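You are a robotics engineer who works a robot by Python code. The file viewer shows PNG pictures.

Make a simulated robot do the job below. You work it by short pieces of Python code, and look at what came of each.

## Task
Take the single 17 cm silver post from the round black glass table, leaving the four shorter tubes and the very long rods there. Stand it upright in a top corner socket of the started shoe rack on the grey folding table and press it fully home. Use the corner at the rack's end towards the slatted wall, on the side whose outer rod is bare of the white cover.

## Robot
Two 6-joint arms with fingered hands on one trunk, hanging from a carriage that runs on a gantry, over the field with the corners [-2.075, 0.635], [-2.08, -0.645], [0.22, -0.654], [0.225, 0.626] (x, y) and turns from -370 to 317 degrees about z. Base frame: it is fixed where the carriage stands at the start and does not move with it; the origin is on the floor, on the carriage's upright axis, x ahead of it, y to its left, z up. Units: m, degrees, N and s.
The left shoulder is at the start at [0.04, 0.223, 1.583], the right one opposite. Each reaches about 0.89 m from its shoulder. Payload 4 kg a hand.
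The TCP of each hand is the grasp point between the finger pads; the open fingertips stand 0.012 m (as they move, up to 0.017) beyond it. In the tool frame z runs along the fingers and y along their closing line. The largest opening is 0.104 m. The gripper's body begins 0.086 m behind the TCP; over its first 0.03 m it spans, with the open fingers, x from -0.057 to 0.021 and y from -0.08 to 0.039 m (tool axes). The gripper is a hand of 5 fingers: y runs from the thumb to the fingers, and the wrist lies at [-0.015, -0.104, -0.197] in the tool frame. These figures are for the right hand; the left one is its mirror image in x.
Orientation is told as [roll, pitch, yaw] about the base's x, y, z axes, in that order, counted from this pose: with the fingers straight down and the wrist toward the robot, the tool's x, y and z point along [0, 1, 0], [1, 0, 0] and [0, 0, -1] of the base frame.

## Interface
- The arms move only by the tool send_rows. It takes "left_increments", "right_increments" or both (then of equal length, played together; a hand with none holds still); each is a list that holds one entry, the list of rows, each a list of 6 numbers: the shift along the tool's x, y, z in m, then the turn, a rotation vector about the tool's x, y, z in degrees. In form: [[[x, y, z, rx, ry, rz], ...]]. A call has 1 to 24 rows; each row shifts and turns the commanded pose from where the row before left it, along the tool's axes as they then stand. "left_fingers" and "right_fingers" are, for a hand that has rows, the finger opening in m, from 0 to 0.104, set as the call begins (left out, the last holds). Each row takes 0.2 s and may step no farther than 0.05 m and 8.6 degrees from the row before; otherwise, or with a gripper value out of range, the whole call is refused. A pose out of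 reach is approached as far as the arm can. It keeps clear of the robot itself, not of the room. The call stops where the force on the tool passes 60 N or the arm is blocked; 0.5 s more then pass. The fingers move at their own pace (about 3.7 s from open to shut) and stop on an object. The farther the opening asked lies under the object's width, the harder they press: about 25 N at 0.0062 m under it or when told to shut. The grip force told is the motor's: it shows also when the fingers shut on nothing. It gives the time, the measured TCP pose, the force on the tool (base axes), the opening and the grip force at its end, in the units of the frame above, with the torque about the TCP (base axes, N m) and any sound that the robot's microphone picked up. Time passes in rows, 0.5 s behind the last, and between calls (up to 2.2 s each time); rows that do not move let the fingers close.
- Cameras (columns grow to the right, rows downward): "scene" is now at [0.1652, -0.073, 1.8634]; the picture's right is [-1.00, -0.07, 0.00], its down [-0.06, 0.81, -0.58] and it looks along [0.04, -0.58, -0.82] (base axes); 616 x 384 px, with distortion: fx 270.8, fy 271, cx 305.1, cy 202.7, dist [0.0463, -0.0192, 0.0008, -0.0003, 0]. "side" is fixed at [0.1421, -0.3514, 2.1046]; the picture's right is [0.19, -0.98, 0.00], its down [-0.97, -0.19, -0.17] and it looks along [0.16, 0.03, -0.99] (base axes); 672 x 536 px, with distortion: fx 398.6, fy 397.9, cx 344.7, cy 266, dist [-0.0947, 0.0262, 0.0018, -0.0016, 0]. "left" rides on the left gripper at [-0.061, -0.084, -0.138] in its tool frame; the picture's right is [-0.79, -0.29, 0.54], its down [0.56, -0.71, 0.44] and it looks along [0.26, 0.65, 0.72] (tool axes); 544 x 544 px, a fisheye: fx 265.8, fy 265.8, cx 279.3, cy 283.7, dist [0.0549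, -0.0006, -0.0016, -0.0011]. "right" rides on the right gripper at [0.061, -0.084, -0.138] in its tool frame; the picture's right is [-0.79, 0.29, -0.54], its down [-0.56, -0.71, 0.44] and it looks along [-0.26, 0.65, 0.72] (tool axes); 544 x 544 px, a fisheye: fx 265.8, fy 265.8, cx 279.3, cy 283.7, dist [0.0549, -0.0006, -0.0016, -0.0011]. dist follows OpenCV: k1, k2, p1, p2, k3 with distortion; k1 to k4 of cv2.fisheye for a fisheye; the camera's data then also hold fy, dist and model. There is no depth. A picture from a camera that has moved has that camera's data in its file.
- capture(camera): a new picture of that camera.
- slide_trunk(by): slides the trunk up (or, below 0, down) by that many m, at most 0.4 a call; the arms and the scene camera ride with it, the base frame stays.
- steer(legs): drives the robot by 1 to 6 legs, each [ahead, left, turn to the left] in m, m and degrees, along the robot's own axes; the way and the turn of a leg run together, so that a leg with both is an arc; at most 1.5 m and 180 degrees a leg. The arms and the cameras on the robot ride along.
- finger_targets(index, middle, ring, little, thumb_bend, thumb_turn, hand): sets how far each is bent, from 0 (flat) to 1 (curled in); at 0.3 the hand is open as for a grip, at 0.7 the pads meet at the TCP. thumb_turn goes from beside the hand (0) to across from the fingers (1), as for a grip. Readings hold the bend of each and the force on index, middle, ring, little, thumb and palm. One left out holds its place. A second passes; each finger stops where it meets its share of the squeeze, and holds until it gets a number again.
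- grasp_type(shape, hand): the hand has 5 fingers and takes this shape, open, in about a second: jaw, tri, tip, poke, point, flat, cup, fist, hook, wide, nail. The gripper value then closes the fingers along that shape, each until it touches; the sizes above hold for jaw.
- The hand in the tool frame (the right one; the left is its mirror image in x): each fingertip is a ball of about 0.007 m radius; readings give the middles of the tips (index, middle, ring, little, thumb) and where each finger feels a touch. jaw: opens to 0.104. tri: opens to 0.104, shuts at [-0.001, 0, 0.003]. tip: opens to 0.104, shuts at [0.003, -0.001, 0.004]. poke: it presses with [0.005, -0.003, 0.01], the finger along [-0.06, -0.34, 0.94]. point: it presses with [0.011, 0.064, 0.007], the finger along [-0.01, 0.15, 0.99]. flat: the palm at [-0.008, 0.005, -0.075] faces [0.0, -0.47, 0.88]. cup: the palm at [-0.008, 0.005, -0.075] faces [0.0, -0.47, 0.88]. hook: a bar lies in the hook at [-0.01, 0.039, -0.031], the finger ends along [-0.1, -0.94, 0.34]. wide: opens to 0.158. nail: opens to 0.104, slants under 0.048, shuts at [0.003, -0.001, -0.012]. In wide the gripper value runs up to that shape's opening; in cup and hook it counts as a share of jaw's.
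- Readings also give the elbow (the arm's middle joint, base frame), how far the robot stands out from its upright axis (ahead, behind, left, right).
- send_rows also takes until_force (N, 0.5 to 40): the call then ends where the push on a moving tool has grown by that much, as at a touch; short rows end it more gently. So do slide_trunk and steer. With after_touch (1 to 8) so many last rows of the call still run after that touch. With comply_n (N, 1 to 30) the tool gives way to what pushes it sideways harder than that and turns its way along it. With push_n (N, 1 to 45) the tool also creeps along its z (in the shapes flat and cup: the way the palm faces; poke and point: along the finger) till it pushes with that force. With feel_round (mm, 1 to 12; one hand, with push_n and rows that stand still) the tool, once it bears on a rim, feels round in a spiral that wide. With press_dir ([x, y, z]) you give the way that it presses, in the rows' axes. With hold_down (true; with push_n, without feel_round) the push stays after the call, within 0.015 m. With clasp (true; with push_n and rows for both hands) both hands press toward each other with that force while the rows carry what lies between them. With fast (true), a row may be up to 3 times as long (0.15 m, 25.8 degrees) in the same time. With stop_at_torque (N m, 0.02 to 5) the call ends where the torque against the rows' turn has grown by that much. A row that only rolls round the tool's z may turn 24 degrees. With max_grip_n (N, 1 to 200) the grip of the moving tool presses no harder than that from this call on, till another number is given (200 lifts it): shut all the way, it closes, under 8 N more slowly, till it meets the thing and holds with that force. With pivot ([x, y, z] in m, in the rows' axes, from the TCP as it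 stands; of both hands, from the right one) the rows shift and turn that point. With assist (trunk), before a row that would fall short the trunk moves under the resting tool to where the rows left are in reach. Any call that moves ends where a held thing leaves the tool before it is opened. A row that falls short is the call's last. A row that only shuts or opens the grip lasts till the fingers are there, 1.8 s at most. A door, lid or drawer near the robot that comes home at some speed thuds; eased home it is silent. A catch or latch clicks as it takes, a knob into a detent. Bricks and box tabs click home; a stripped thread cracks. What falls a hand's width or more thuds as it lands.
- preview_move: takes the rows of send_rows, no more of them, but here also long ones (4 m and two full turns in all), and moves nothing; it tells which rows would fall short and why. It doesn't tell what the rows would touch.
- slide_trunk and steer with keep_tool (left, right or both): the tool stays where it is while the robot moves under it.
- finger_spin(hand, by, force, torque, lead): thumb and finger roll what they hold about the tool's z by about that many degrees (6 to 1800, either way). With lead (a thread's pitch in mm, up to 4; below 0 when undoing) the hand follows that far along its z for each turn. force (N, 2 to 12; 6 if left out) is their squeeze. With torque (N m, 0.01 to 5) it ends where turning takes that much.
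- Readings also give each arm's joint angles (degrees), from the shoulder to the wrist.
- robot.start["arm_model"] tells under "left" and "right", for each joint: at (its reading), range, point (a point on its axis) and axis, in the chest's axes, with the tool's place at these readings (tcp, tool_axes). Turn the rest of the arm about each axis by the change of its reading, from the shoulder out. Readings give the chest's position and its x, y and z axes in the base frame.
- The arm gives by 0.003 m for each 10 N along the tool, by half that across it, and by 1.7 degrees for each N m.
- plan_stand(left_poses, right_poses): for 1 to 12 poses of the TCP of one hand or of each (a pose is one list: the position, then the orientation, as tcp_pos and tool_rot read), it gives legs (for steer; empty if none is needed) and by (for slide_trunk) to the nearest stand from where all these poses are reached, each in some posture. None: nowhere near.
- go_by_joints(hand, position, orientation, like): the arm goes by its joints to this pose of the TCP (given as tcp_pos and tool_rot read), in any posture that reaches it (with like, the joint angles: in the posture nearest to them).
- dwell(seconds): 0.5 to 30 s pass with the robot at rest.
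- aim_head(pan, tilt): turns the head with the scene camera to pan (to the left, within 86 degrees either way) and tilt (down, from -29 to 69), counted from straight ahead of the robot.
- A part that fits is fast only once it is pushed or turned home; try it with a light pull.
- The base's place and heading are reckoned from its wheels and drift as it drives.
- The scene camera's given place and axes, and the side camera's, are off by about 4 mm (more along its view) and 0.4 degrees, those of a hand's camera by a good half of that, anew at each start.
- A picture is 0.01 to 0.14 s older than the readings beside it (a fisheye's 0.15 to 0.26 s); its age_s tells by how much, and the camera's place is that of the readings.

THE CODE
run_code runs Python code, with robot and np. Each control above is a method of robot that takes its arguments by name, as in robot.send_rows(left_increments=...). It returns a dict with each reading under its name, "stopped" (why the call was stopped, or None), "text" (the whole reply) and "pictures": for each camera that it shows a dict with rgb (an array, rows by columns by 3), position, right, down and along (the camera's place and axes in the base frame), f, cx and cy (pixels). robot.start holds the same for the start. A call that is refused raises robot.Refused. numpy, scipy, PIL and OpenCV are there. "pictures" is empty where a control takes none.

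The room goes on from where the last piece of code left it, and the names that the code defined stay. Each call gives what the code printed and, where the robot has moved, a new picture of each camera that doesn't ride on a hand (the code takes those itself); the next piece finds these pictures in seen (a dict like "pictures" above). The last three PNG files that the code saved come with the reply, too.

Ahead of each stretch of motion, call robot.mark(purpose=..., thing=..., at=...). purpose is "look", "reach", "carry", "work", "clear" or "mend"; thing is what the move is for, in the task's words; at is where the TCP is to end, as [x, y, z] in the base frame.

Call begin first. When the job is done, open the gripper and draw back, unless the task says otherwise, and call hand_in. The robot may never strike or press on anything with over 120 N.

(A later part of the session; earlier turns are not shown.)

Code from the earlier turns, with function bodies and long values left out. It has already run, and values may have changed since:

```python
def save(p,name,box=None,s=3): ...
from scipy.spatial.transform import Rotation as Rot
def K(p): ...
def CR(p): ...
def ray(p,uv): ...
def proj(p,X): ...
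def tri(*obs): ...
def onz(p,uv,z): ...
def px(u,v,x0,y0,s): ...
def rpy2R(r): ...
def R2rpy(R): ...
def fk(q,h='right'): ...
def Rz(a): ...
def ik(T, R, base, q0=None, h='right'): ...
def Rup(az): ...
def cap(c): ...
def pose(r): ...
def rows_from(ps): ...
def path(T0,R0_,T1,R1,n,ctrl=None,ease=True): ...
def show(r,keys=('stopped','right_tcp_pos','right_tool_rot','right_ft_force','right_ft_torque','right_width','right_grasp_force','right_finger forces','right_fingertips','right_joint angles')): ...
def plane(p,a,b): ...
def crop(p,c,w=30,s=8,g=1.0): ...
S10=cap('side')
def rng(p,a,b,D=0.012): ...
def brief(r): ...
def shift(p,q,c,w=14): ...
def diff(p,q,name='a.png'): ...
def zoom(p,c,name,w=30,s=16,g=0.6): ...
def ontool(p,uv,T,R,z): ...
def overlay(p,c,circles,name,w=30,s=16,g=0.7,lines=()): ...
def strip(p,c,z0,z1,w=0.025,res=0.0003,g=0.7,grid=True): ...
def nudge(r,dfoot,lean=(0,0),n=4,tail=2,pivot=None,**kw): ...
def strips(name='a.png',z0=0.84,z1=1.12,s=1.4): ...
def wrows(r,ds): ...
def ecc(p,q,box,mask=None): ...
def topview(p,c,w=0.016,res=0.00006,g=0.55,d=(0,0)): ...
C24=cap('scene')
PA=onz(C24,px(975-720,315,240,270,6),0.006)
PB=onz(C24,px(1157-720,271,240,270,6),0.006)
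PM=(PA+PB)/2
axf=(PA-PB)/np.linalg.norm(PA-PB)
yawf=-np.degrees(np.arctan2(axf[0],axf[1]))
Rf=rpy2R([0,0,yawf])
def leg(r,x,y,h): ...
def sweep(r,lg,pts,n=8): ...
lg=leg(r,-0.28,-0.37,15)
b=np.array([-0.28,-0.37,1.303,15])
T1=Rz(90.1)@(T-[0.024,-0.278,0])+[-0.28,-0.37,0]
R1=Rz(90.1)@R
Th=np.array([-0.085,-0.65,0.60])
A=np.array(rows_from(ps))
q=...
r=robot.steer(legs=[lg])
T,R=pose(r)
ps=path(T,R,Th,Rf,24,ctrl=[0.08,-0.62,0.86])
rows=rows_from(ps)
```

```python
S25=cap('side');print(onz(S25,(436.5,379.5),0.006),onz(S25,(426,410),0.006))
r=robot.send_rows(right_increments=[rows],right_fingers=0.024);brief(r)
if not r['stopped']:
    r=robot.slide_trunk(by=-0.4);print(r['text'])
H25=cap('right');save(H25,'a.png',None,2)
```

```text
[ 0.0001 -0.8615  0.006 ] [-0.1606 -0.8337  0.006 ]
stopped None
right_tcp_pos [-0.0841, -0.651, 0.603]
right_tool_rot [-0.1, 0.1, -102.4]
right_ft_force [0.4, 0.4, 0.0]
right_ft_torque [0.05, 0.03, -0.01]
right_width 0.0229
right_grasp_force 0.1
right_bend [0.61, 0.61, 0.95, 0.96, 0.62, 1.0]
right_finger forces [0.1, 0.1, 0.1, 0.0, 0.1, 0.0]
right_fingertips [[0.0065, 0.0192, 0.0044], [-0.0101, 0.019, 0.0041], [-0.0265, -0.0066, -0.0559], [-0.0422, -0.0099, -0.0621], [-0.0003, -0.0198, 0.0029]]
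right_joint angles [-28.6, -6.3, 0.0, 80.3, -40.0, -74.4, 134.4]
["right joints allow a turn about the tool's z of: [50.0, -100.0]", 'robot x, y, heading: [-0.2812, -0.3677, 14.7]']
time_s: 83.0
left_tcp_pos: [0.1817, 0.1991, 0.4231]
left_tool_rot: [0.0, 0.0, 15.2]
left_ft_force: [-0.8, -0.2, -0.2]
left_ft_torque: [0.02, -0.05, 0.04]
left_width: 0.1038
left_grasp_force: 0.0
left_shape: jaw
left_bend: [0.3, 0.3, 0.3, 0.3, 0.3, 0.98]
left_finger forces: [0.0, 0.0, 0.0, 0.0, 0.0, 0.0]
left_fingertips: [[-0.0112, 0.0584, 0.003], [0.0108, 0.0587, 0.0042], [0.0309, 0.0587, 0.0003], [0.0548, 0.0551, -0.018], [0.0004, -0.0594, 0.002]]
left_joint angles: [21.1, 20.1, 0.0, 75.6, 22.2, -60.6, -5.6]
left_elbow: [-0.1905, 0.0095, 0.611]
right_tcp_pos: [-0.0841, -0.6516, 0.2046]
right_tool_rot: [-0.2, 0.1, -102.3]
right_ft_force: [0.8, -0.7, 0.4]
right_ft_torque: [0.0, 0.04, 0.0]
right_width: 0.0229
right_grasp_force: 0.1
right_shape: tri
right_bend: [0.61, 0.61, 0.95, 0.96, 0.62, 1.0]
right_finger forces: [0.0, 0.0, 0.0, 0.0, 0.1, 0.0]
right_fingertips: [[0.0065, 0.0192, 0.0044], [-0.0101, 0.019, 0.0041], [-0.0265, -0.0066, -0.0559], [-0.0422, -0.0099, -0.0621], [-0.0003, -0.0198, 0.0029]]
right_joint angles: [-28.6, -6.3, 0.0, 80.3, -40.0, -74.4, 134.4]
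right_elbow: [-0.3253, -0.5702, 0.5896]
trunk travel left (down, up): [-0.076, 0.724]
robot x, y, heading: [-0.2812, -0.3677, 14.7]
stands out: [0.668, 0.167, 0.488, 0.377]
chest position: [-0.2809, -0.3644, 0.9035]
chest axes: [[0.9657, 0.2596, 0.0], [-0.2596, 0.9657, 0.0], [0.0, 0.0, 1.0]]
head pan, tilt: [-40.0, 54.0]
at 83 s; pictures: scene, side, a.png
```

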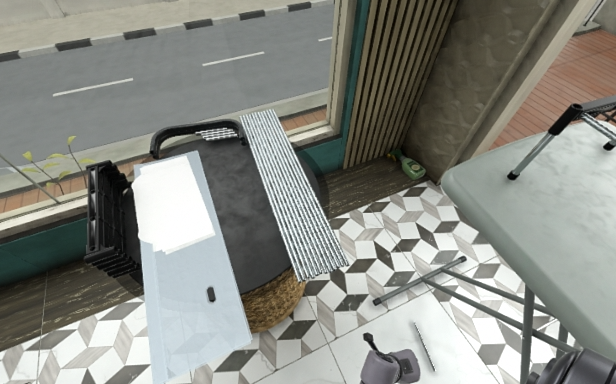

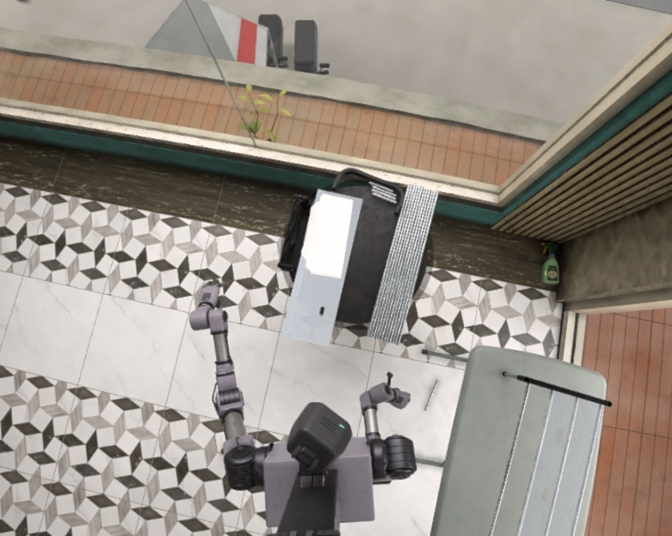

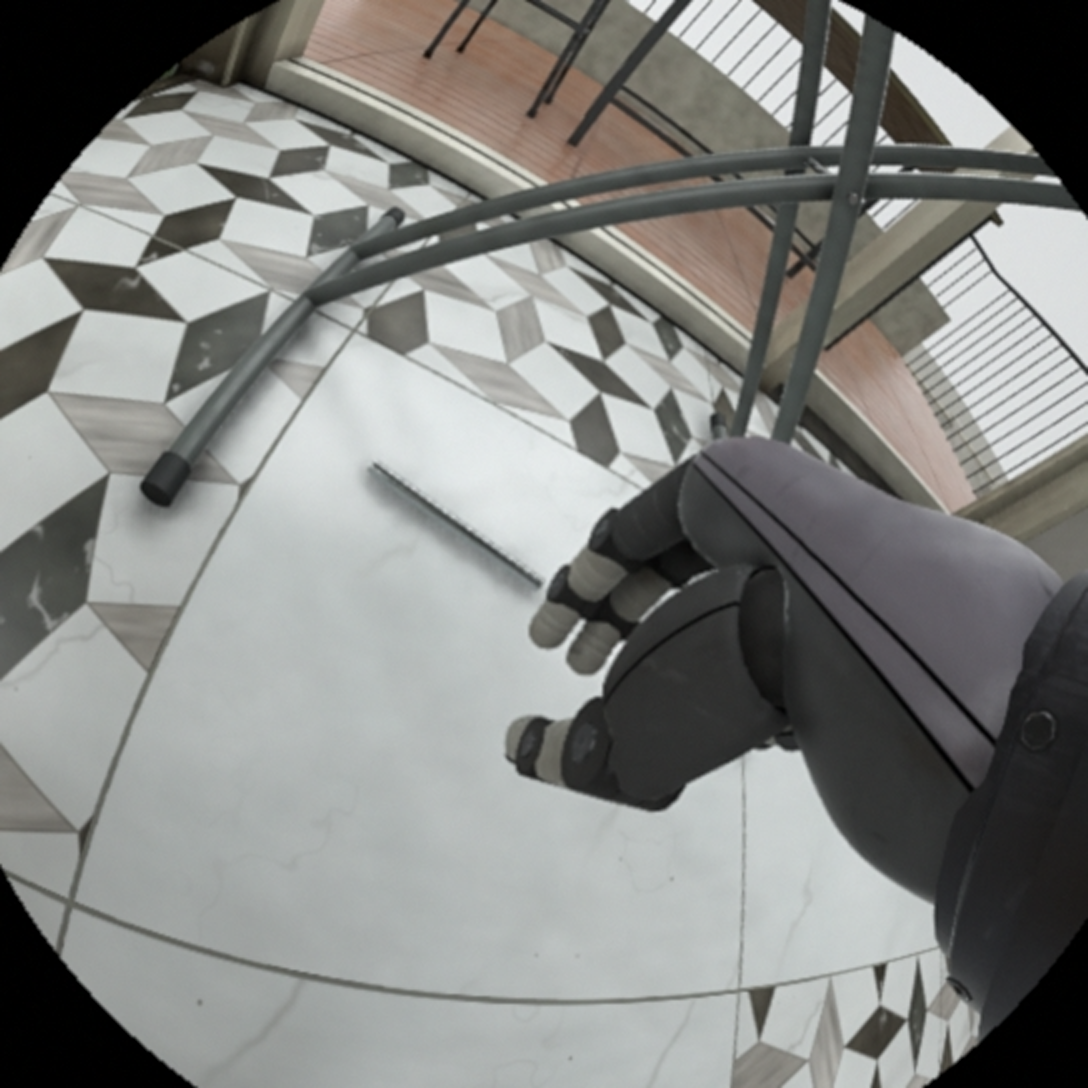

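```python
r=robot.slide_trunk(by=-0.075)
H26=cap('right');save(H26,'b.png',(160,170,320,300),6)
a=onz(H25,px(375,463,0,0,2),0.006);b_=onz(H25,px(543,581,0,0,2),0.006);print(a,b_,np.linalg.norm(a-b_),onz(H25,px(315,296,0,0,2),0.012))
axf=(a-b_)/np.linalg.norm(a-b_);yawf=-np.degrees(np.arctan2(axf[0],axf[1]));print(yawf)
T,R=pose(r);Tp=(a+b_)/2;Tp[2]=0.045;Rf=rpy2R([0,0,yawf])@Rot.from_euler('x',1.5,degrees=True).as_matrix()
rows=rows_from(path(T,R,Tp,Rf,12,ctrl=[Tp[0],Tp[1]+0.02,0.11]))+[[0]*6]
print(robot.preview_move(right_increments=[rows+[[0,0,0.038,0,0,0]]])['text'])
```

```text
[-0.01   -0.8665  0.006 ] [-0.1752 -0.8298  0.006 ] 0.16920839828902923 [ 0.1172 -1.0175  0.012 ]
-102.53968004640407
every row is in reach
right fingertips at the last pose, as now bent (base frame): [[-0.09, -0.868, 0.002], [-0.107, -0.865, 0.002], [-0.117, -0.837, 0.063], [-0.132, -0.831, 0.069], [-0.089, -0.829, 0.004]]
at 84 s; pictures: scene, side, b.png
```

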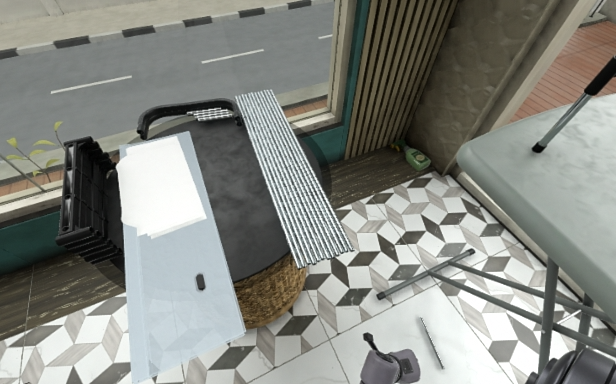

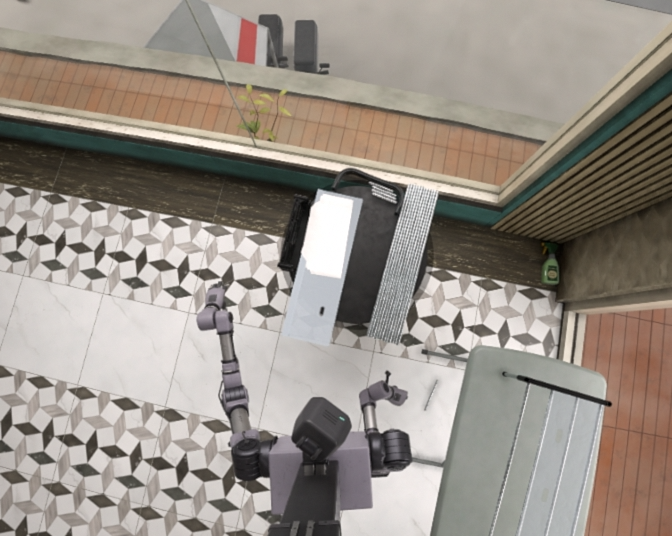

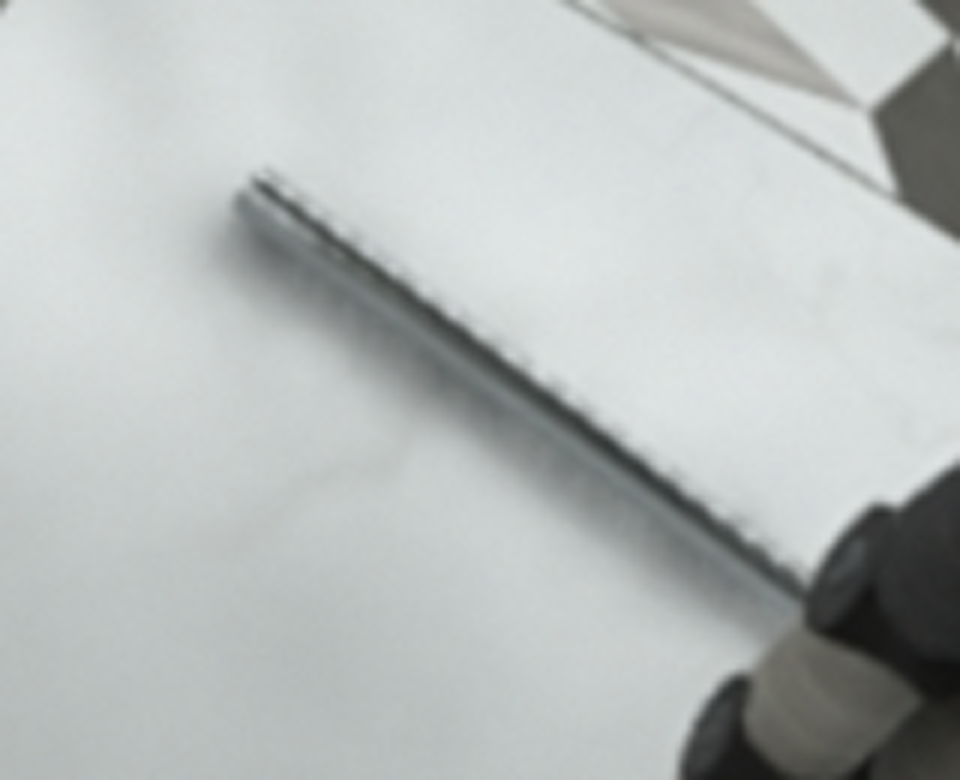

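```python
r=robot.send_rows(right_increments=[rows+[[0]*6]]);brief(r)
H27=cap('right');save(H27,'a.png',(110,260,390,460),4)
```

```text
stopped None
right_tcp_pos [-0.0942, -0.8505, 0.0448]
right_tool_rot [0.2, 1.3, -102.9]
right_ft_force [-0.6, -0.7, 0.5]
right_mean force [0.11, 0.07, -0.4]
right_ft_torque [0.0, -0.01, -0.04]
right_width 0.0229
right_grasp_force 0.1
right_bend [0.61, 0.61, 0.95, 0.96, 0.62, 1.0]
right_finger forces [0.1, 0.0, 0.1, 0.1, 0.0, 0.0]
right_fingertips [[0.0065, 0.0192, 0.0044], [-0.0101, 0.019, 0.0041], [-0.0265, -0.0066, -0.0559], [-0.0422, -0.0099, -0.0621], [-0.0003, -0.0198, 0.0029]]
right_joint angles [-20.6, 14.7, 0.0, 46.1, -22.9, -46.5, 139.9]
["right joints allow a turn about the tool's z of: [60.0, -50.0]", 'robot x, y, heading: [-0.2812, -0.3677, 14.7]']
at 87 s; pictures: scene, side, a.png
```

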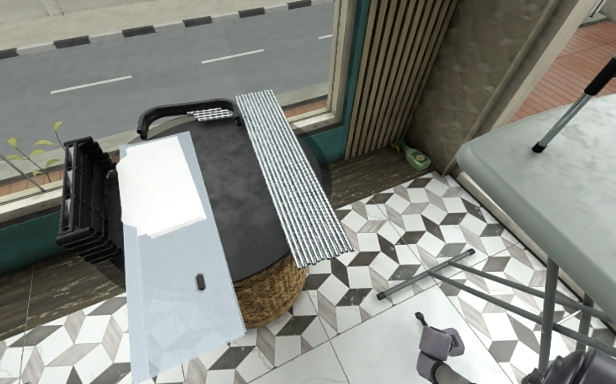

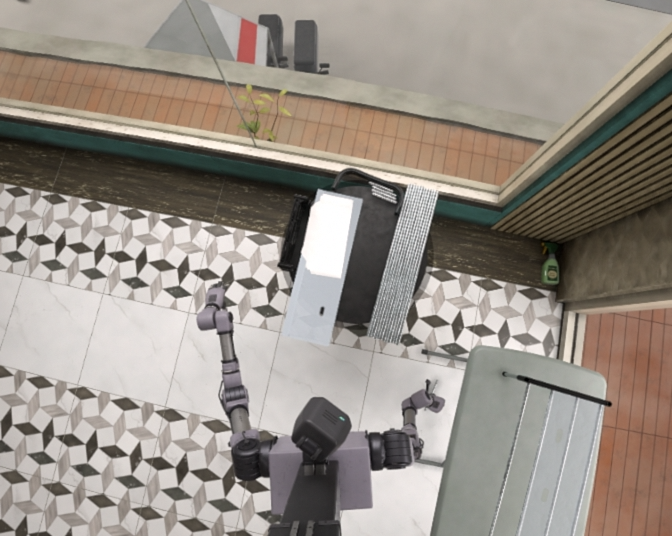

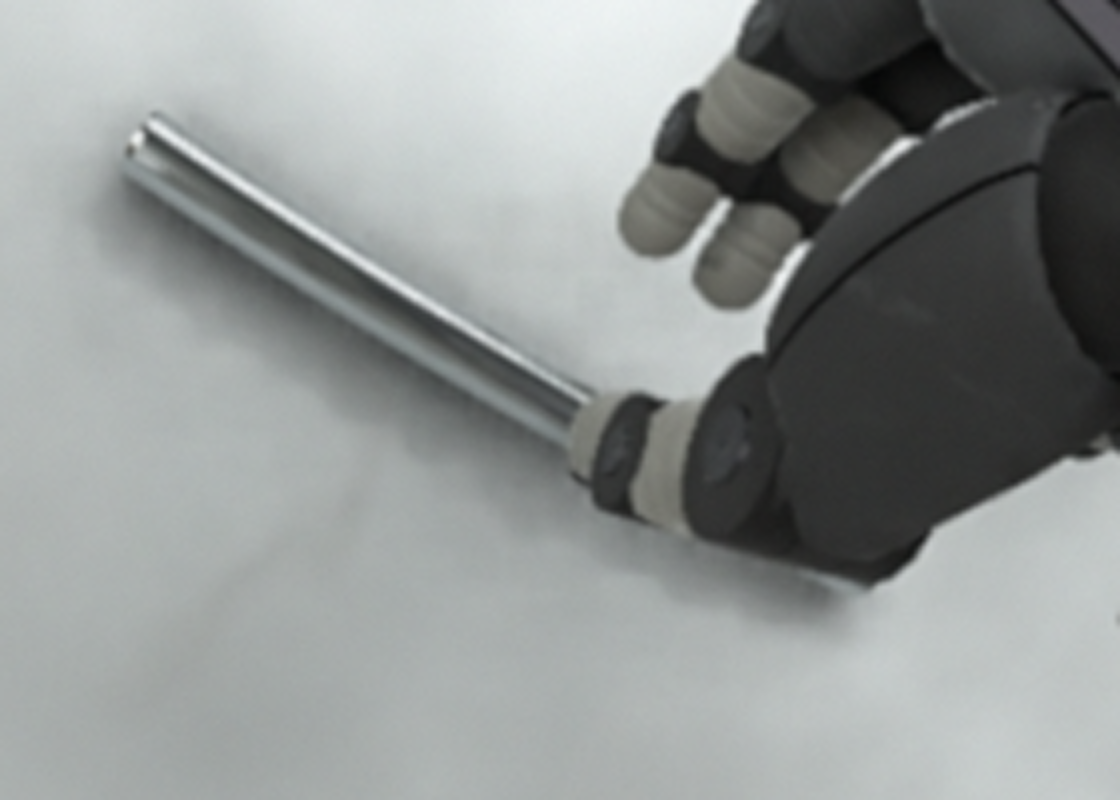

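```python
a=onz(H27,px(136,141,110,260,4),0.0062);m=onz(H27,px(577,422,110,260,4),0.0062)
print(tri((H27,px(136,141,110,260,4)),(H26,px(250,187,160,170,6))))
axf=(a-m)/np.linalg.norm(a-m);yawf=-np.degrees(np.arctan2(axf[0],axf[1]));print(a,m,yawf)
Rf=rpy2R([0,0,yawf])@Rot.from_euler('x',1.5,degrees=True).as_matrix()
G=a-0.084*axf;Tg=G-Rf@[0,-0.002,0];Tg[2]=0.006;print(Tg)
T,R=pose(r)
r=robot.send_rows(right_increments=[rows_from(path(T,R,Tg,Rf,12,ctrl=[Tg[0],Tg[1],0.03]))],until_force=3);brief(r)
r=robot.send_rows(right_increments=[[[0]*6]*4],push_n=7);brief(r)
H28=cap('right');save(H28,'a.png',(130,220,410,440),4)
```

```text
(array([-0.0097, -0.8642,  0.0065]), [np.float64(0.0013787881568921565), np.float64(0.0013787881568921403)])
[-0.0083 -0.8645  0.0062] [-0.1019 -0.8423  0.0062] -103.3440124060538
[-0.0905 -0.8471  0.006 ]
stopped stopped in row 12 (right hand): the force on the tool changed by as much as was asked; the commanded pose now lies on the row's line, as far along as the tool got
right_tcp_pos [-0.0895, -0.8456, 0.0121]
right_tool_rot [0.1, 1.2, -103.0]
right_ft_force [-0.4, 0.0, 2.0]
right_ft_torque [-0.07, -0.01, -0.04]
right_width 0.0233
right_grasp_force 0.1
right_bend [0.61, 0.61, 0.95, 0.96, 0.62, 1.0]
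right_finger forces [1.8, 0.3, 0.1, 0.0, 0.0, 0.0]
right_fingertips [[0.0065, 0.0192, 0.0044], [-0.0101, 0.019, 0.0041], [-0.0265, -0.0066, -0.0559], [-0.0422, -0.0099, -0.0621], [-0.0003, -0.0198, 0.0029]]
right_touch [[0.0108, 0.0203, 0.0116], None, None, None, None]
right_joint angles [-9.3, 13.2, 0.0, 22.4, -32.4, -35.2, 148.6]
["right joints allow a turn about the tool's z of: [20.0, -30.0]", 'robot x, y, heading: [-0.2811, -0.3678, 14.7]', "stopped in row 12 (right hand): the force on the tool changed by as much as was asked; the commanded pose now lies on the row's line, as far along as the tool got"]
stopped None
right_tcp_pos [-0.0894, -0.8466, 0.0125]
right_tool_rot [0.2, 1.1, -103.2]
right_ft_force [-1.3, 0.7, 2.9]
right_mean force [-0.6, 0.73, 6.98]
right_ft_torque [-0.03, 0.0, 0.01]
right_width 0.0245
right_grasp_force 0.1
right_bend [0.6, 0.61, 0.95, 0.96, 0.6, 1.0]
right_finger forces [3.0, 0.0, 0.1, 0.0, 0.1, 0.0]
right_fingertips [[0.0065, 0.0192, 0.0044], [-0.0101, 0.019, 0.0041], [-0.0265, -0.0066, -0.0559], [-0.0422, -0.0099, -0.0621], [0.0002, -0.0187, 0.0019]]
right_touch [[0.0114, 0.0206, 0.0119], None, None, None, None]
right_joint angles [-9.5, 13.2, 0.0, 22.9, -32.2, -35.6, 148.4]
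["right joints allow a turn about the tool's z of: [20.0, -30.0]", 'robot x, y, heading: [-0.2812, -0.3677, 14.7]']
at 91 s; pictures: scene, side, a.png
```

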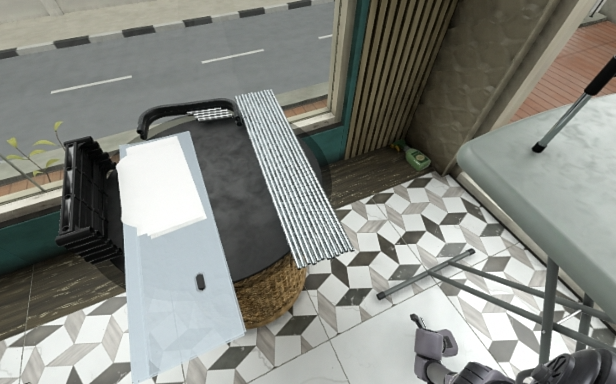

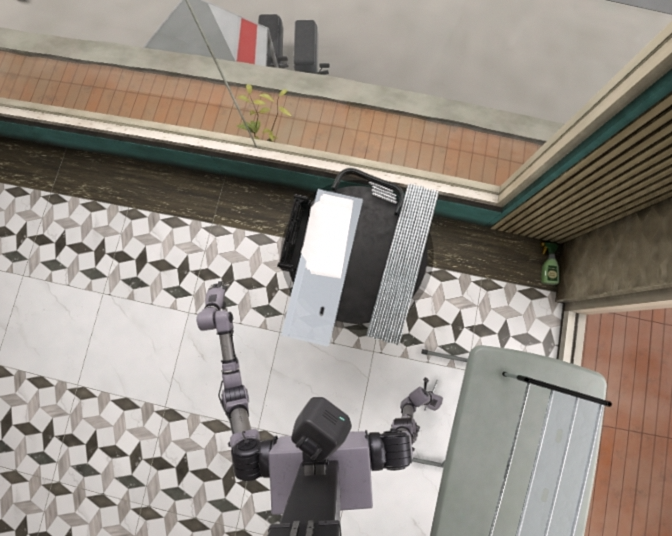

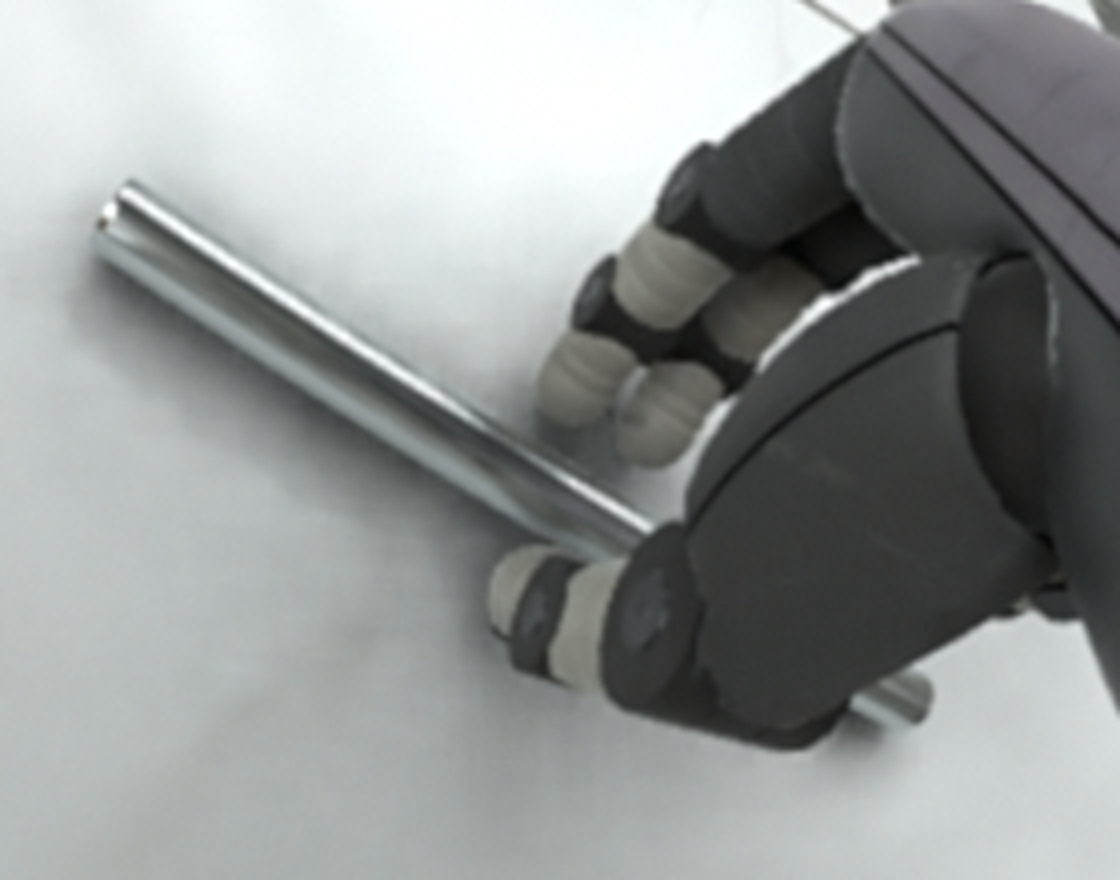

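```python
r=robot.send_rows(right_increments=[[[0,0,0,-0.45,0.4,0]]*2+[[0]*6]*2],push_n=6);brief(r)
r=robot.send_rows(right_increments=[[[0]*6]*6],right_fingers=0.0,push_n=5,max_grip_n=7);brief(r)
H29=cap('right')
r=robot.send_rows(right_increments=[[[0,0,-0.003,0,0,0],[0,0,-0.005,0,0,0],[0,0,-0.006,0,0,0],[0,0,-0.005,0,0,0],[0]*6]]);brief(r)
H30=cap('right');save(H30,'a.png',(130,220,410,440),4)
```

```text
stopped None
right_tcp_pos [-0.09, -0.8481, 0.0104]
right_tool_rot [1.0, 0.3, -103.2]
right_ft_force [-0.8, -0.8, 1.6]
right_mean force [-0.73, 0.96, 5.66]
right_ft_torque [-0.02, -0.03, -0.04]
right_width 0.0234
right_grasp_force 0.1
right_bend [0.64, 0.64, 0.97, 0.98, 0.62, 1.0]
right_finger forces [0.9, 0.1, 0.0, 0.0, 0.0, 0.0]
right_fingertips [[0.008, 0.0169, 0.0025], [-0.0105, 0.0159, 0.0031], [-0.0265, -0.0073, -0.0585], [-0.0416, -0.0097, -0.0638], [0.0013, -0.0133, 0.001]]
right_touch [[0.0113, 0.0169, 0.0108], None, None, None, None]
right_joint angles [-8.2, 13.1, 0.0, 19.5, -35.9, -34.2, 152.4]
["right joints allow a turn about the tool's z of: [10.0, -30.0]", 'robot x, y, heading: [-0.2812, -0.3678, 14.7]']
stopped None
right_tcp_pos [-0.0896, -0.8471, 0.0135]
right_tool_rot [0.9, 0.5, -103.2]
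right_ft_force [-0.7, 0.4, 3.4]
right_mean force [-0.06, 0.39, 4.49]
right_ft_torque [-0.01, -0.02, 0.03]
right_width 0.0038
right_grasp_force 6.8
right_bend [0.67, 0.68, 1.0, 1.0, 0.68, 1.0]
right_finger forces [4.3, 4.6, 0.0, 0.0, 8.9, 0.1]
right_fingertips [[0.0051, 0.01, 0.0047], [-0.0107, 0.0099, 0.0042], [-0.0273, -0.0053, -0.0645], [-0.0415, -0.008, -0.0691], [-0.001, -0.0125, 0.0031]]
right_touch [[0.0073, 0.0056, 0.0061], [-0.0102, 0.0048, 0.0054], None, None, [-0.0008, -0.0068, 0.0044]]
right_joint angles [-9.2, 13.1, 0.0, 21.7, -34.6, -35.3, 151.1]
["right joints allow a turn about the tool's z of: [20.0, -30.0]", 'robot x, y, heading: [-0.2812, -0.3678, 14.7]']
stopped None
right_tcp_pos [-0.0897, -0.8452, 0.0302]
right_tool_rot [0.9, 0.4, -103.2]
right_ft_force [0.0, -0.3, 0.9]
right_ft_torque [0.01, -0.04, 0.0]
right_width 0.0038
right_grasp_force 7.0
right_bend [0.67, 0.68, 1.0, 1.0, 0.68, 1.0]
right_finger forces [3.9, 3.8, 0.0, 0.0, 7.6, 0.0]
right_fingertips [[0.0051, 0.01, 0.0047], [-0.0107, 0.0099, 0.0042], [-0.027, -0.0041, -0.0663], [-0.0431, -0.0068, -0.0703], [0.0, -0.0124, 0.0028]]
right_touch [[0.0066, 0.005, 0.0043], [-0.0091, 0.0054, 0.0052], None, None, [0.0005, -0.0066, 0.0051]]
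right_joint angles [-16.3, 13.5, 0.0, 37.3, -27.9, -43.0, 144.5]
["right joints allow a turn about the tool's z of: [50.0, -40.0]", 'robot x, y, heading: [-0.2812, -0.3677, 14.7]']
at 97 s; pictures: scene, side, a.png
```

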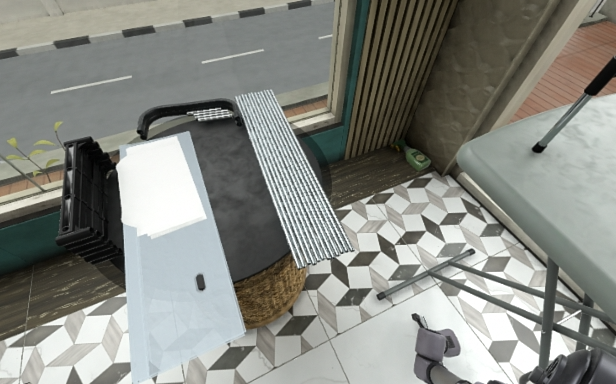

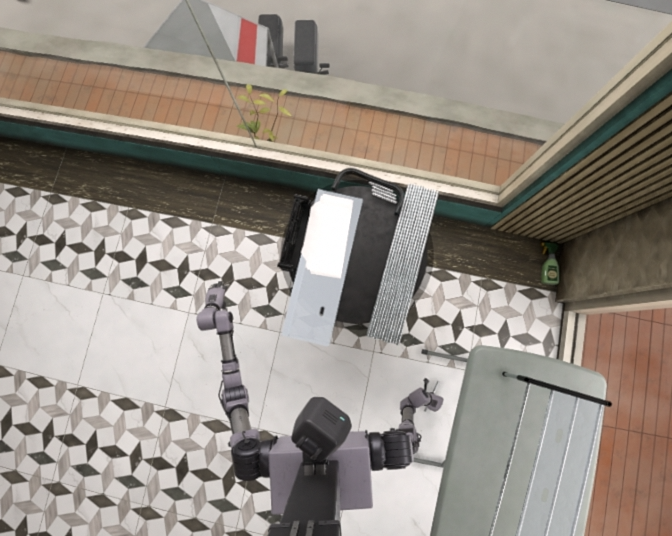

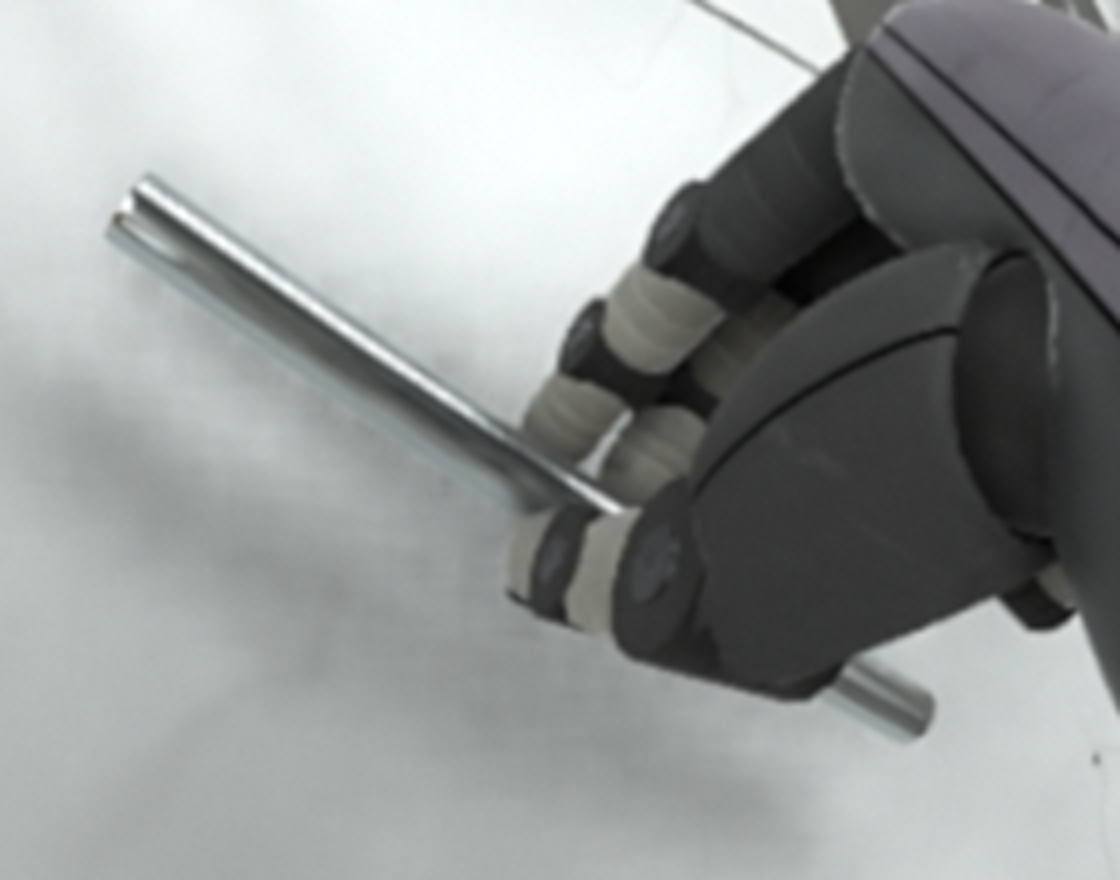

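```python
def lpose(r): return np.array(r['left_tcp_pos']),rpy2R(r['left_tool_rot'])
cp=np.array(r['chest position']);b=np.array([*cp,15.05]);B=Rz(15.05);print(cp)
el=np.radians(35);u=B@[0,np.cos(el),np.sin(el)];ah=B@[1,0,0]
RR=np.array([u,ah,np.cross(u,ah)]).T;TR=cp+B@[0.29,-0.05,-0.67]
RL=np.array([np.cross(ah,-u),ah,-u]).T
TLg=TR+RR@[0.042,-0.001,0.0065]-RL@[0.002,0,0];TLp=TLg+0.07*u
T,R=pose(r);psR=path(T,R,TR,RR,24,ctrl=[-0.07,-0.68,0.16]);q=r['right_joint angles']
A=np.array(rows_from(psR));print(np.linalg.norm(A[:,:3],axis=1).max(),np.linalg.norm(A[:,3:],axis=1).max())
for p,Rr in psR[::3]:
    q,e,pts=ik(p,Rr,b,q);print(p.round(3),q.round(0),round(e,4),pts[3].round(2),pts[5].round(2),(p+Rr@[-0.09,0,0]).round(2))
T,R=lpose(r);psL=path(T,R,TLp,RL,24,ctrl=[0.0,0.08,0.24]);q=r['left_joint angles']
A=np.array(rows_from(psL));print(np.linalg.norm(A[:,:3],axis=1).max(),np.linalg.norm(A[:,3:],axis=1).max())
for p,Rr in psL[::3]+[(TLg,RL)]:
    q,e,pts=ik(p,Rr,b,q,'left');print(p.round(3),q.round(0),round(e,4),pts[3].round(2),pts[5].round(2),(p+Rr@[-0.061,-0.084,-0.138]).round(2))
print(robot.preview_move(right_increments=[rows_from(psR)],left_increments=[rows_from(psL)])['text'])
```

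```text
[-0.2794 -0.3643  0.828 ]
0.03024186513462618 6.550321193245806
[-0.09  -0.845  0.03 ] [-16.  13.   0.  37. -28. -43. 145.] 0.0 [-0.22 -0.66  0.5 ] [-0.08 -0.74  0.23] [-0.18 -0.82  0.03]
[-0.086 -0.819  0.049] [-24.  13.   0.  52. -31. -43. 140.] 0.0 [-0.27 -0.67  0.51] [-0.1  -0.72  0.25] [-0.18 -0.81  0.04]
[-0.08  -0.775  0.076] [-33.  11.   0.  65. -37. -39. 135.] 0.0 [-0.32 -0.67  0.53] [-0.13 -0.7   0.28] [-0.17 -0.79  0.07]
[-0.069 -0.712  0.103] [-39.   9.   0.  75. -44. -30. 127.] 0.0 [-0.35 -0.67  0.54] [-0.15 -0.67  0.31] [-0.15 -0.75  0.09]
[-0.054 -0.636  0.127] [-42.   5.   0.  81. -48. -19. 114.] 0.0 [-0.37 -0.65  0.55] [-0.16 -0.64  0.33] [-0.12 -0.69  0.1 ]
[-0.036 -0.55   0.144] [-40.  -3.   0.  89. -16. -14.  62.] 0.0 [-0.38 -0.61  0.54] [-0.15 -0.6   0.33] [-0.08 -0.62  0.11]
[-0.016 -0.463  0.154] [-35.  -7.   0.  96.  21. -22.  11.] 0.0 [-0.36 -0.57  0.53] [-0.12 -0.56  0.33] [-0.03 -0.54  0.11]
[ 0.001 -0.388  0.158] [-29. -11.   0.  94.  34. -30. -12.] 0.0 [-0.33 -0.54  0.52] [-0.08 -0.52  0.32] [ 0.01 -0.46  0.11]
[ 0.014 -0.337  0.158] [-23. -13.   0.  89.  39. -35. -24.] 0.0 [-0.3  -0.52  0.51] [-0.05 -0.49  0.31] [ 0.03 -0.41  0.11]
0.028042262385160846 2.974402560121586
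[0.182 0.2   0.348] [ 21.  20.   0.  76.  22. -61.  -5.] 0.0 [-0.19  0.01  0.54] [0.08 0.19 0.55] [0.12 0.12 0.49]
[0.155 0.181 0.332] [ 15.  22.   0.  81.  27. -60.  -3.] 0.0 [-0.23  0.01  0.53] [0.05 0.18 0.53] [0.09 0.11 0.47]
[0.118 0.146 0.309] [  6.  24.   0.  88.  34. -57.   0.] 0.0 [-0.28  0.01  0.52] [0.   0.17 0.5 ] [0.05 0.09 0.46]
[0.078 0.095 0.285] [ -4.  24.   0.  94.  42. -52.   2.] 0.0 [-0.33  0.    0.51] [-0.04  0.14  0.47] [0.   0.06 0.43]
[0.042 0.028 0.262] [-12.  22.   0.  99.  48. -48.   1.] 0.0 [-0.37 -0.03  0.51] [-0.09  0.1   0.43] [-0.04  0.02  0.41]
[ 0.016 -0.048  0.243] [-18.  16.   0. 101.  54. -45.  -3.] 0.0 [-0.4  -0.07  0.5 ] [-0.12  0.05  0.39] [-0.07 -0.04  0.39]
[-0.001 -0.128  0.23 ] [-22.   8.   0. 101.  59. -44. -10.] 0.0 [-0.41 -0.12  0.5 ] [-0.14 -0.01  0.36] [-0.1  -0.1   0.37]
[-0.009 -0.198  0.222] [-24.   0.   0.  99.  63. -44. -18.] 0.0 [-0.41 -0.17  0.5 ] [-0.15 -0.07  0.34] [-0.11 -0.15  0.36]
[-0.012 -0.246  0.219] [-25.  -5.   0.  96.  65. -45. -23.] 0.0 [-0.4 -0.2  0.5] [-0.16 -0.11  0.32] [-0.11 -0.19  0.35]
[ 0.003 -0.302  0.178] [-20. -11.   0.  83.  67. -41. -34.] 0.0 [-0.37 -0.23  0.5 ] [-0.14 -0.16  0.28] [-0.1  -0.25  0.31]
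right hand would fall short: row 21, 22, 23, 24 (row 21: the arm would meet the robot's body; short by 0.01 m and 2.0 degrees; another posture of the arm reaches the last pose; with assist the robot looks for a place from which the rows are in reach)
left fingertips at the last pose, as now bent (base frame): [[0.045, -0.24, 0.226], [0.043, -0.229, 0.208], [0.039, -0.214, 0.193], [0.028, -0.188, 0.184], [-0.07, -0.263, 0.217]]
right fingertips at the last pose, as now bent (base frame): [[0.021, -0.328, 0.161], [0.024, -0.342, 0.152], [0.025, -0.398, 0.2], [0.026, -0.413, 0.194], [0.001, -0.34, 0.159]]
at 97 s; pictures: scene, side
```

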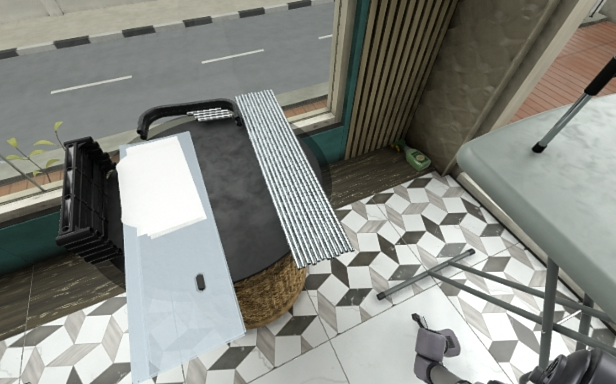

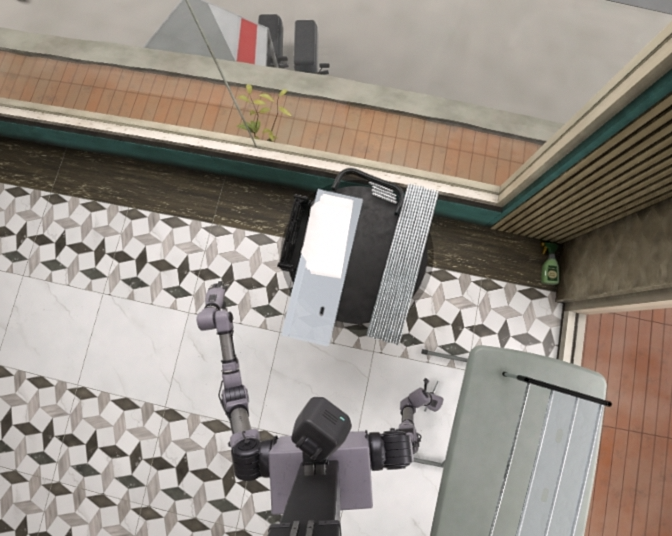

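```python
def meet(el,az,rr,rl,pos):
    u=B@Rz(az)@[0,np.cos(np.radians(el)),np.sin(np.radians(el))];ah=B@Rz(az)@[1,0,0]
    RR=Rot.from_rotvec(u*np.radians(rr)).as_matrix()@np.array([u,ah,np.cross(u,ah)]).T;TR=cp+B@pos
    RL=Rot.from_rotvec(u*np.radians(rl)).as_matrix()@np.array([np.cross(ah,-u),ah,-u]).T
    return u,TR,RR,TR+RR@[0.042,-0.001,0.0065]-RL@[0.002,0,0],RL
for el in (30,45):
 for rr in (0,-15):
  for rl in (-30,-60,-90):
    u,TR,RR,TLg,RL=meet(el,0,rr,rl,[0.30,-0.07,-0.67])
    q,e,pts=ik(TR,RR,b,[-20,-5,0,89,39,-35,-24]);q2,e2,pts2=ik(TLg,RL,b,[-20,-5,0,83,67,-41,-34],'left')
    print(el,rr,rl,q.round(0),round(e,3),q2.round(0),round(e2,3),round(np.linalg.norm(TR+RR@[0.061,-0.084,-0.138]-TLg-RL@[-0.061,-0.084,-0.138]),3))
```

```text
30 0 -30 [-23. -13.   0.  90.  31. -35. -20.] 0.0 [ -6.  -4.   0.  56. 102. -59. -83.] 0.0 0.179
30 0 -60 [-23. -13.   0.  90.  31. -35. -20.] 0.0 [  14.   -2.    0.   22.  105.  -80. -121.] 0.008 0.221
30 0 -90 [-23. -13.   0.  90.  31. -35. -20.] 0.0 [  18.   -2.    0.   22.   93.  -90. -141.] 0.027 0.258
30 -15 -30 [-27. -12.   0.  89.  59. -19. -45.] 0.0 [ -5.  -4.   0.  56. 102. -59. -83.] 0.0 0.16
30 -15 -60 [-27. -12.   0.  89.  59. -19. -45.] 0.0 [  14.   -2.    0.   22.  105.  -80. -121.] 0.008 0.2
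30 -15 -90 [-27. -12.   0.  89.  59. -19. -45.] 0.0 [  18.   -2.    0.   22.   93.  -90. -141.] 0.028 0.241
45 0 -30 [-20.  -4.   0.  85.  61. -38. -28.] 0.0 [-16. -11.   0.  80.  72. -50. -66.] 0.0 0.179
45 0 -60 [-20.  -4.   0.  85.  61. -38. -28.] 0.0 [ -6.  -6.   0.  67.  83. -67. -96.] 0.0 0.221
45 0 -90 [-20.  -4.   0.  85.  61. -38. -28.] 0.0 [   5.   -6.    0.   54.   79.  -83. -121.] 0.0 0.258
45 -15 -30 [-24.  -3.   0.  83.  91. -25. -56.] 0.0 [-16. -11.   0.  80.  72. -50. -66.] 0.0 0.16
45 -15 -60 [-24.  -3.   0.  83.  91. -25. -56.] 0.0 [ -6.  -6.   0.  67.  83. -67. -96.] 0.0 0.2
45 -15 -90 [-24.  -3.   0.  83.  91. -25. -56.] 0.0 [   5.   -5.    0.   53.   79.  -83. -121.] 0.0 0.241
at 97 s; pictures: none, as the robot has not moved
```

```python
u,TR,RR,TLg,RL=meet(45,0,0,-55,[0.31,-0.065,-0.67]);TLp=TLg+0.07*u
T,R=pose(r);psR=path(T,R,TR,RR,24,ctrl=[-0.05,-0.68,0.16])
T,R=lpose(r);psL=path(T,R,TLp,RL,24,ctrl=[0.0,0.08,0.24]);q=r['left_joint angles']
for p,Rr in psL[::4]+[(TLg,RL)]:
    q,e,pts=ik(p,Rr,b,q,'left');print(p.round(3),q.round(0),round(e,4),pts[3].round(2),pts[5].round(2),(p+Rr@[-0.061,-0.084,-0.138]).round(2))
print(robot.preview_move(right_increments=[rows_from(psR)],left_increments=[rows_from(psL)])['text'])
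print(robot.preview_move(left_increments=[rows_from(psL[::2]+[(TLg-0.01*u,RL)])])['text'])
```

```text
[0.182 0.2   0.348] [ 21.  20.   0.  76.  22. -61.  -5.] 0.0 [-0.19  0.01  0.54] [0.08 0.19 0.55] [0.12 0.12 0.49]
[0.144 0.171 0.325] [ 11.  24.   0.  84.  34. -57.  -9.] 0.0 [-0.25  0.02  0.52] [0.03 0.18 0.52] [0.06 0.11 0.46]
[0.093 0.112 0.294] [ -2.  27.   0.  92.  51. -50. -19.] 0.0 [-0.32  0.02  0.52] [-0.04  0.16  0.47] [-0.01  0.08  0.43]
[0.049 0.023 0.265] [-11.  26.   0.  96.  71. -46. -38.] 0.0 [-0.37 -0.    0.52] [-0.09  0.12  0.42] [-0.07  0.03  0.39]
[ 0.022 -0.085  0.246] [-15.  18.   0.  95.  83. -52. -58.] 0.0 [-0.38 -0.05  0.5 ] [-0.11  0.05  0.37] [-0.11 -0.04  0.35]
[ 0.012 -0.193  0.236] [-15.   7.   0.  91.  85. -61. -71.] 0.0 [-0.36 -0.11  0.49] [-0.1  -0.02  0.33] [-0.12 -0.12  0.32]
[ 0.013 -0.267  0.233] [-13.  -1.   0.  86.  83. -67. -79.] 0.0 [-0.34 -0.16  0.49] [-0.09 -0.08  0.31] [-0.11 -0.18  0.31]
[ 0.026 -0.315  0.184] [ -6.  -6.   0.  68.  83. -64. -91.] 0.0 [-0.3  -0.18  0.48] [-0.07 -0.13  0.26] [-0.1  -0.22  0.26]
every row is in reach
left fingertips at the last pose, as now bent (base frame): [[0.045, -0.3, 0.27], [0.061, -0.288, 0.261], [0.074, -0.273, 0.255], [0.085, -0.245, 0.256], [-0.03, -0.244, 0.198]]
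right fingertips at the last pose, as now bent (base frame): [[0.044, -0.338, 0.162], [0.047, -0.35, 0.152], [0.049, -0.413, 0.189], [0.05, -0.427, 0.18], [0.024, -0.349, 0.159]]
every row is in reach
left fingertips at the last pose, as now bent (base frame): [[0.06, -0.354, 0.213], [0.075, -0.343, 0.204], [0.089, -0.327, 0.199], [0.099, -0.299, 0.199], [-0.015, -0.299, 0.141]]
at 97 s; pictures: scene, side
```

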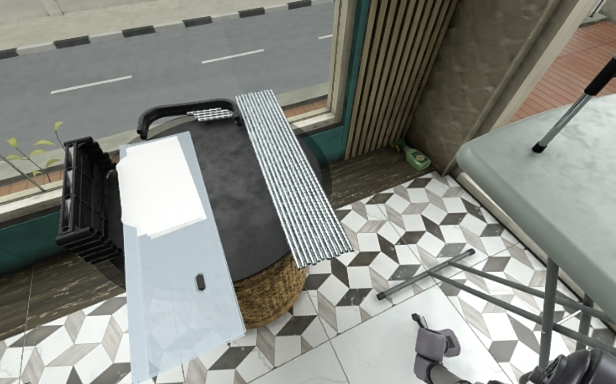

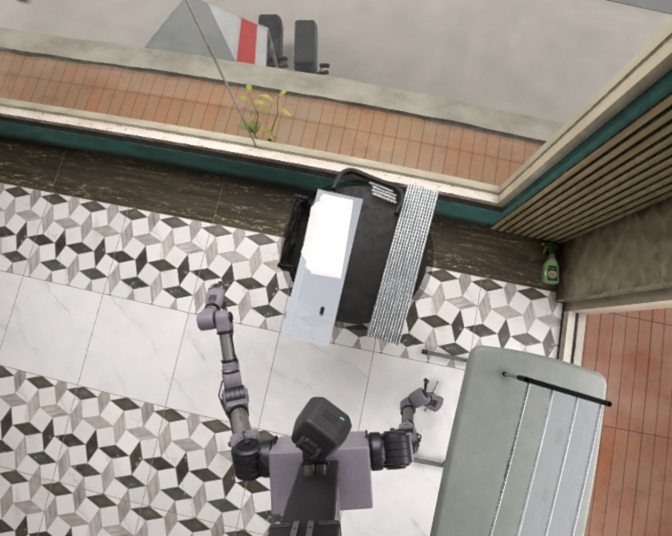

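```python
def both(r):
    print(r['stopped'],[l for l in r['text'].split('\n') if l.startswith(('heard','robot x','cut','felt','chest pos'))])
    for h in ('left','right'):
        for k in ('tcp_pos','tool_rot','ft_force','mean force','width','grasp_force','finger forces','fingertips','touch','joint angles'):
            if h+'_'+k in r: print(h,k,r[h+'_'+k])
robot.mark(purpose="mend",thing="17 cm silver post",at=[float(v) for v in TLg])
r=robot.grasp_type(shape="tri",hand="left");print(r['right_finger forces'],r['right_touch'])
H31=cap('right');print(shift(H30,H31,(168,277),12))
assert r['right_finger forces'][4]>3
r=robot.send_rows(right_increments=[rows_from(psR)],left_increments=[rows_from(psL)],left_fingers=0.032);both(r)
r=robot.dwell(seconds=0.5)
H32=cap('right');L32=cap('left');save(H32,'a.png',None,2);save(L32,'b.png',None,2)
```

```text
[3.9, 3.9, 0.0, 0.1, 7.6, 0.0] [[0.0062, 0.005, 0.0042], [-0.0092, 0.0052, 0.0057], None, None, [-0.0003, -0.0075, 0.005]]
[ 0.0014 -0.0195]
None ['robot x, y, heading: [-0.2811, -0.3678, 14.7]', 'chest position: [-0.2792, -0.3643, 0.828]']
left tcp_pos [0.0108, -0.268, 0.2348]
left tool_rot [-29.8, -35.3, -30.1]
left ft_force [-0.2, 0.1, -0.1]
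left width 0.0309
left grasp_force 0.1
left finger forces [0.1, 0.0, 0.0, 0.1, 0.0, 0.0]
left fingertips [[-0.0085, 0.0231, 0.0041], [0.0095, 0.0231, 0.0043], [0.0266, -0.0081, -0.055], [0.0427, -0.0103, -0.0624], [-0.0008, -0.0227, 0.0035]]
left joint angles [-13.3, -0.9, 0.0, 86.4, 82.4, -66.8, -78.6]
right tcp_pos [0.0387, -0.3484, 0.1631]
right tool_rot [45.3, -0.2, 15.2]
right ft_force [-0.8, 0.0, -0.2]
right width 0.0038
right grasp_force 7.0
right finger forces [3.7, 4.1, 0.0, 0.0, 7.7, 0.1]
right fingertips [[0.0051, 0.01, 0.0047], [-0.0107, 0.0099, 0.0042], [-0.027, -0.0041, -0.0663], [-0.0431, -0.0068, -0.0703], [-0.0011, -0.0119, 0.0028]]
right touch [[0.0052, 0.0048, 0.0047], [-0.0098, 0.0053, 0.0048], None, None, [-0.0005, -0.0068, 0.0048]]
right joint angles [-18.7, -4.7, 0.0, 85.0, 59.7, -38.7, -27.1]
at 103 s; pictures: scene, side, a.png, b.png
```

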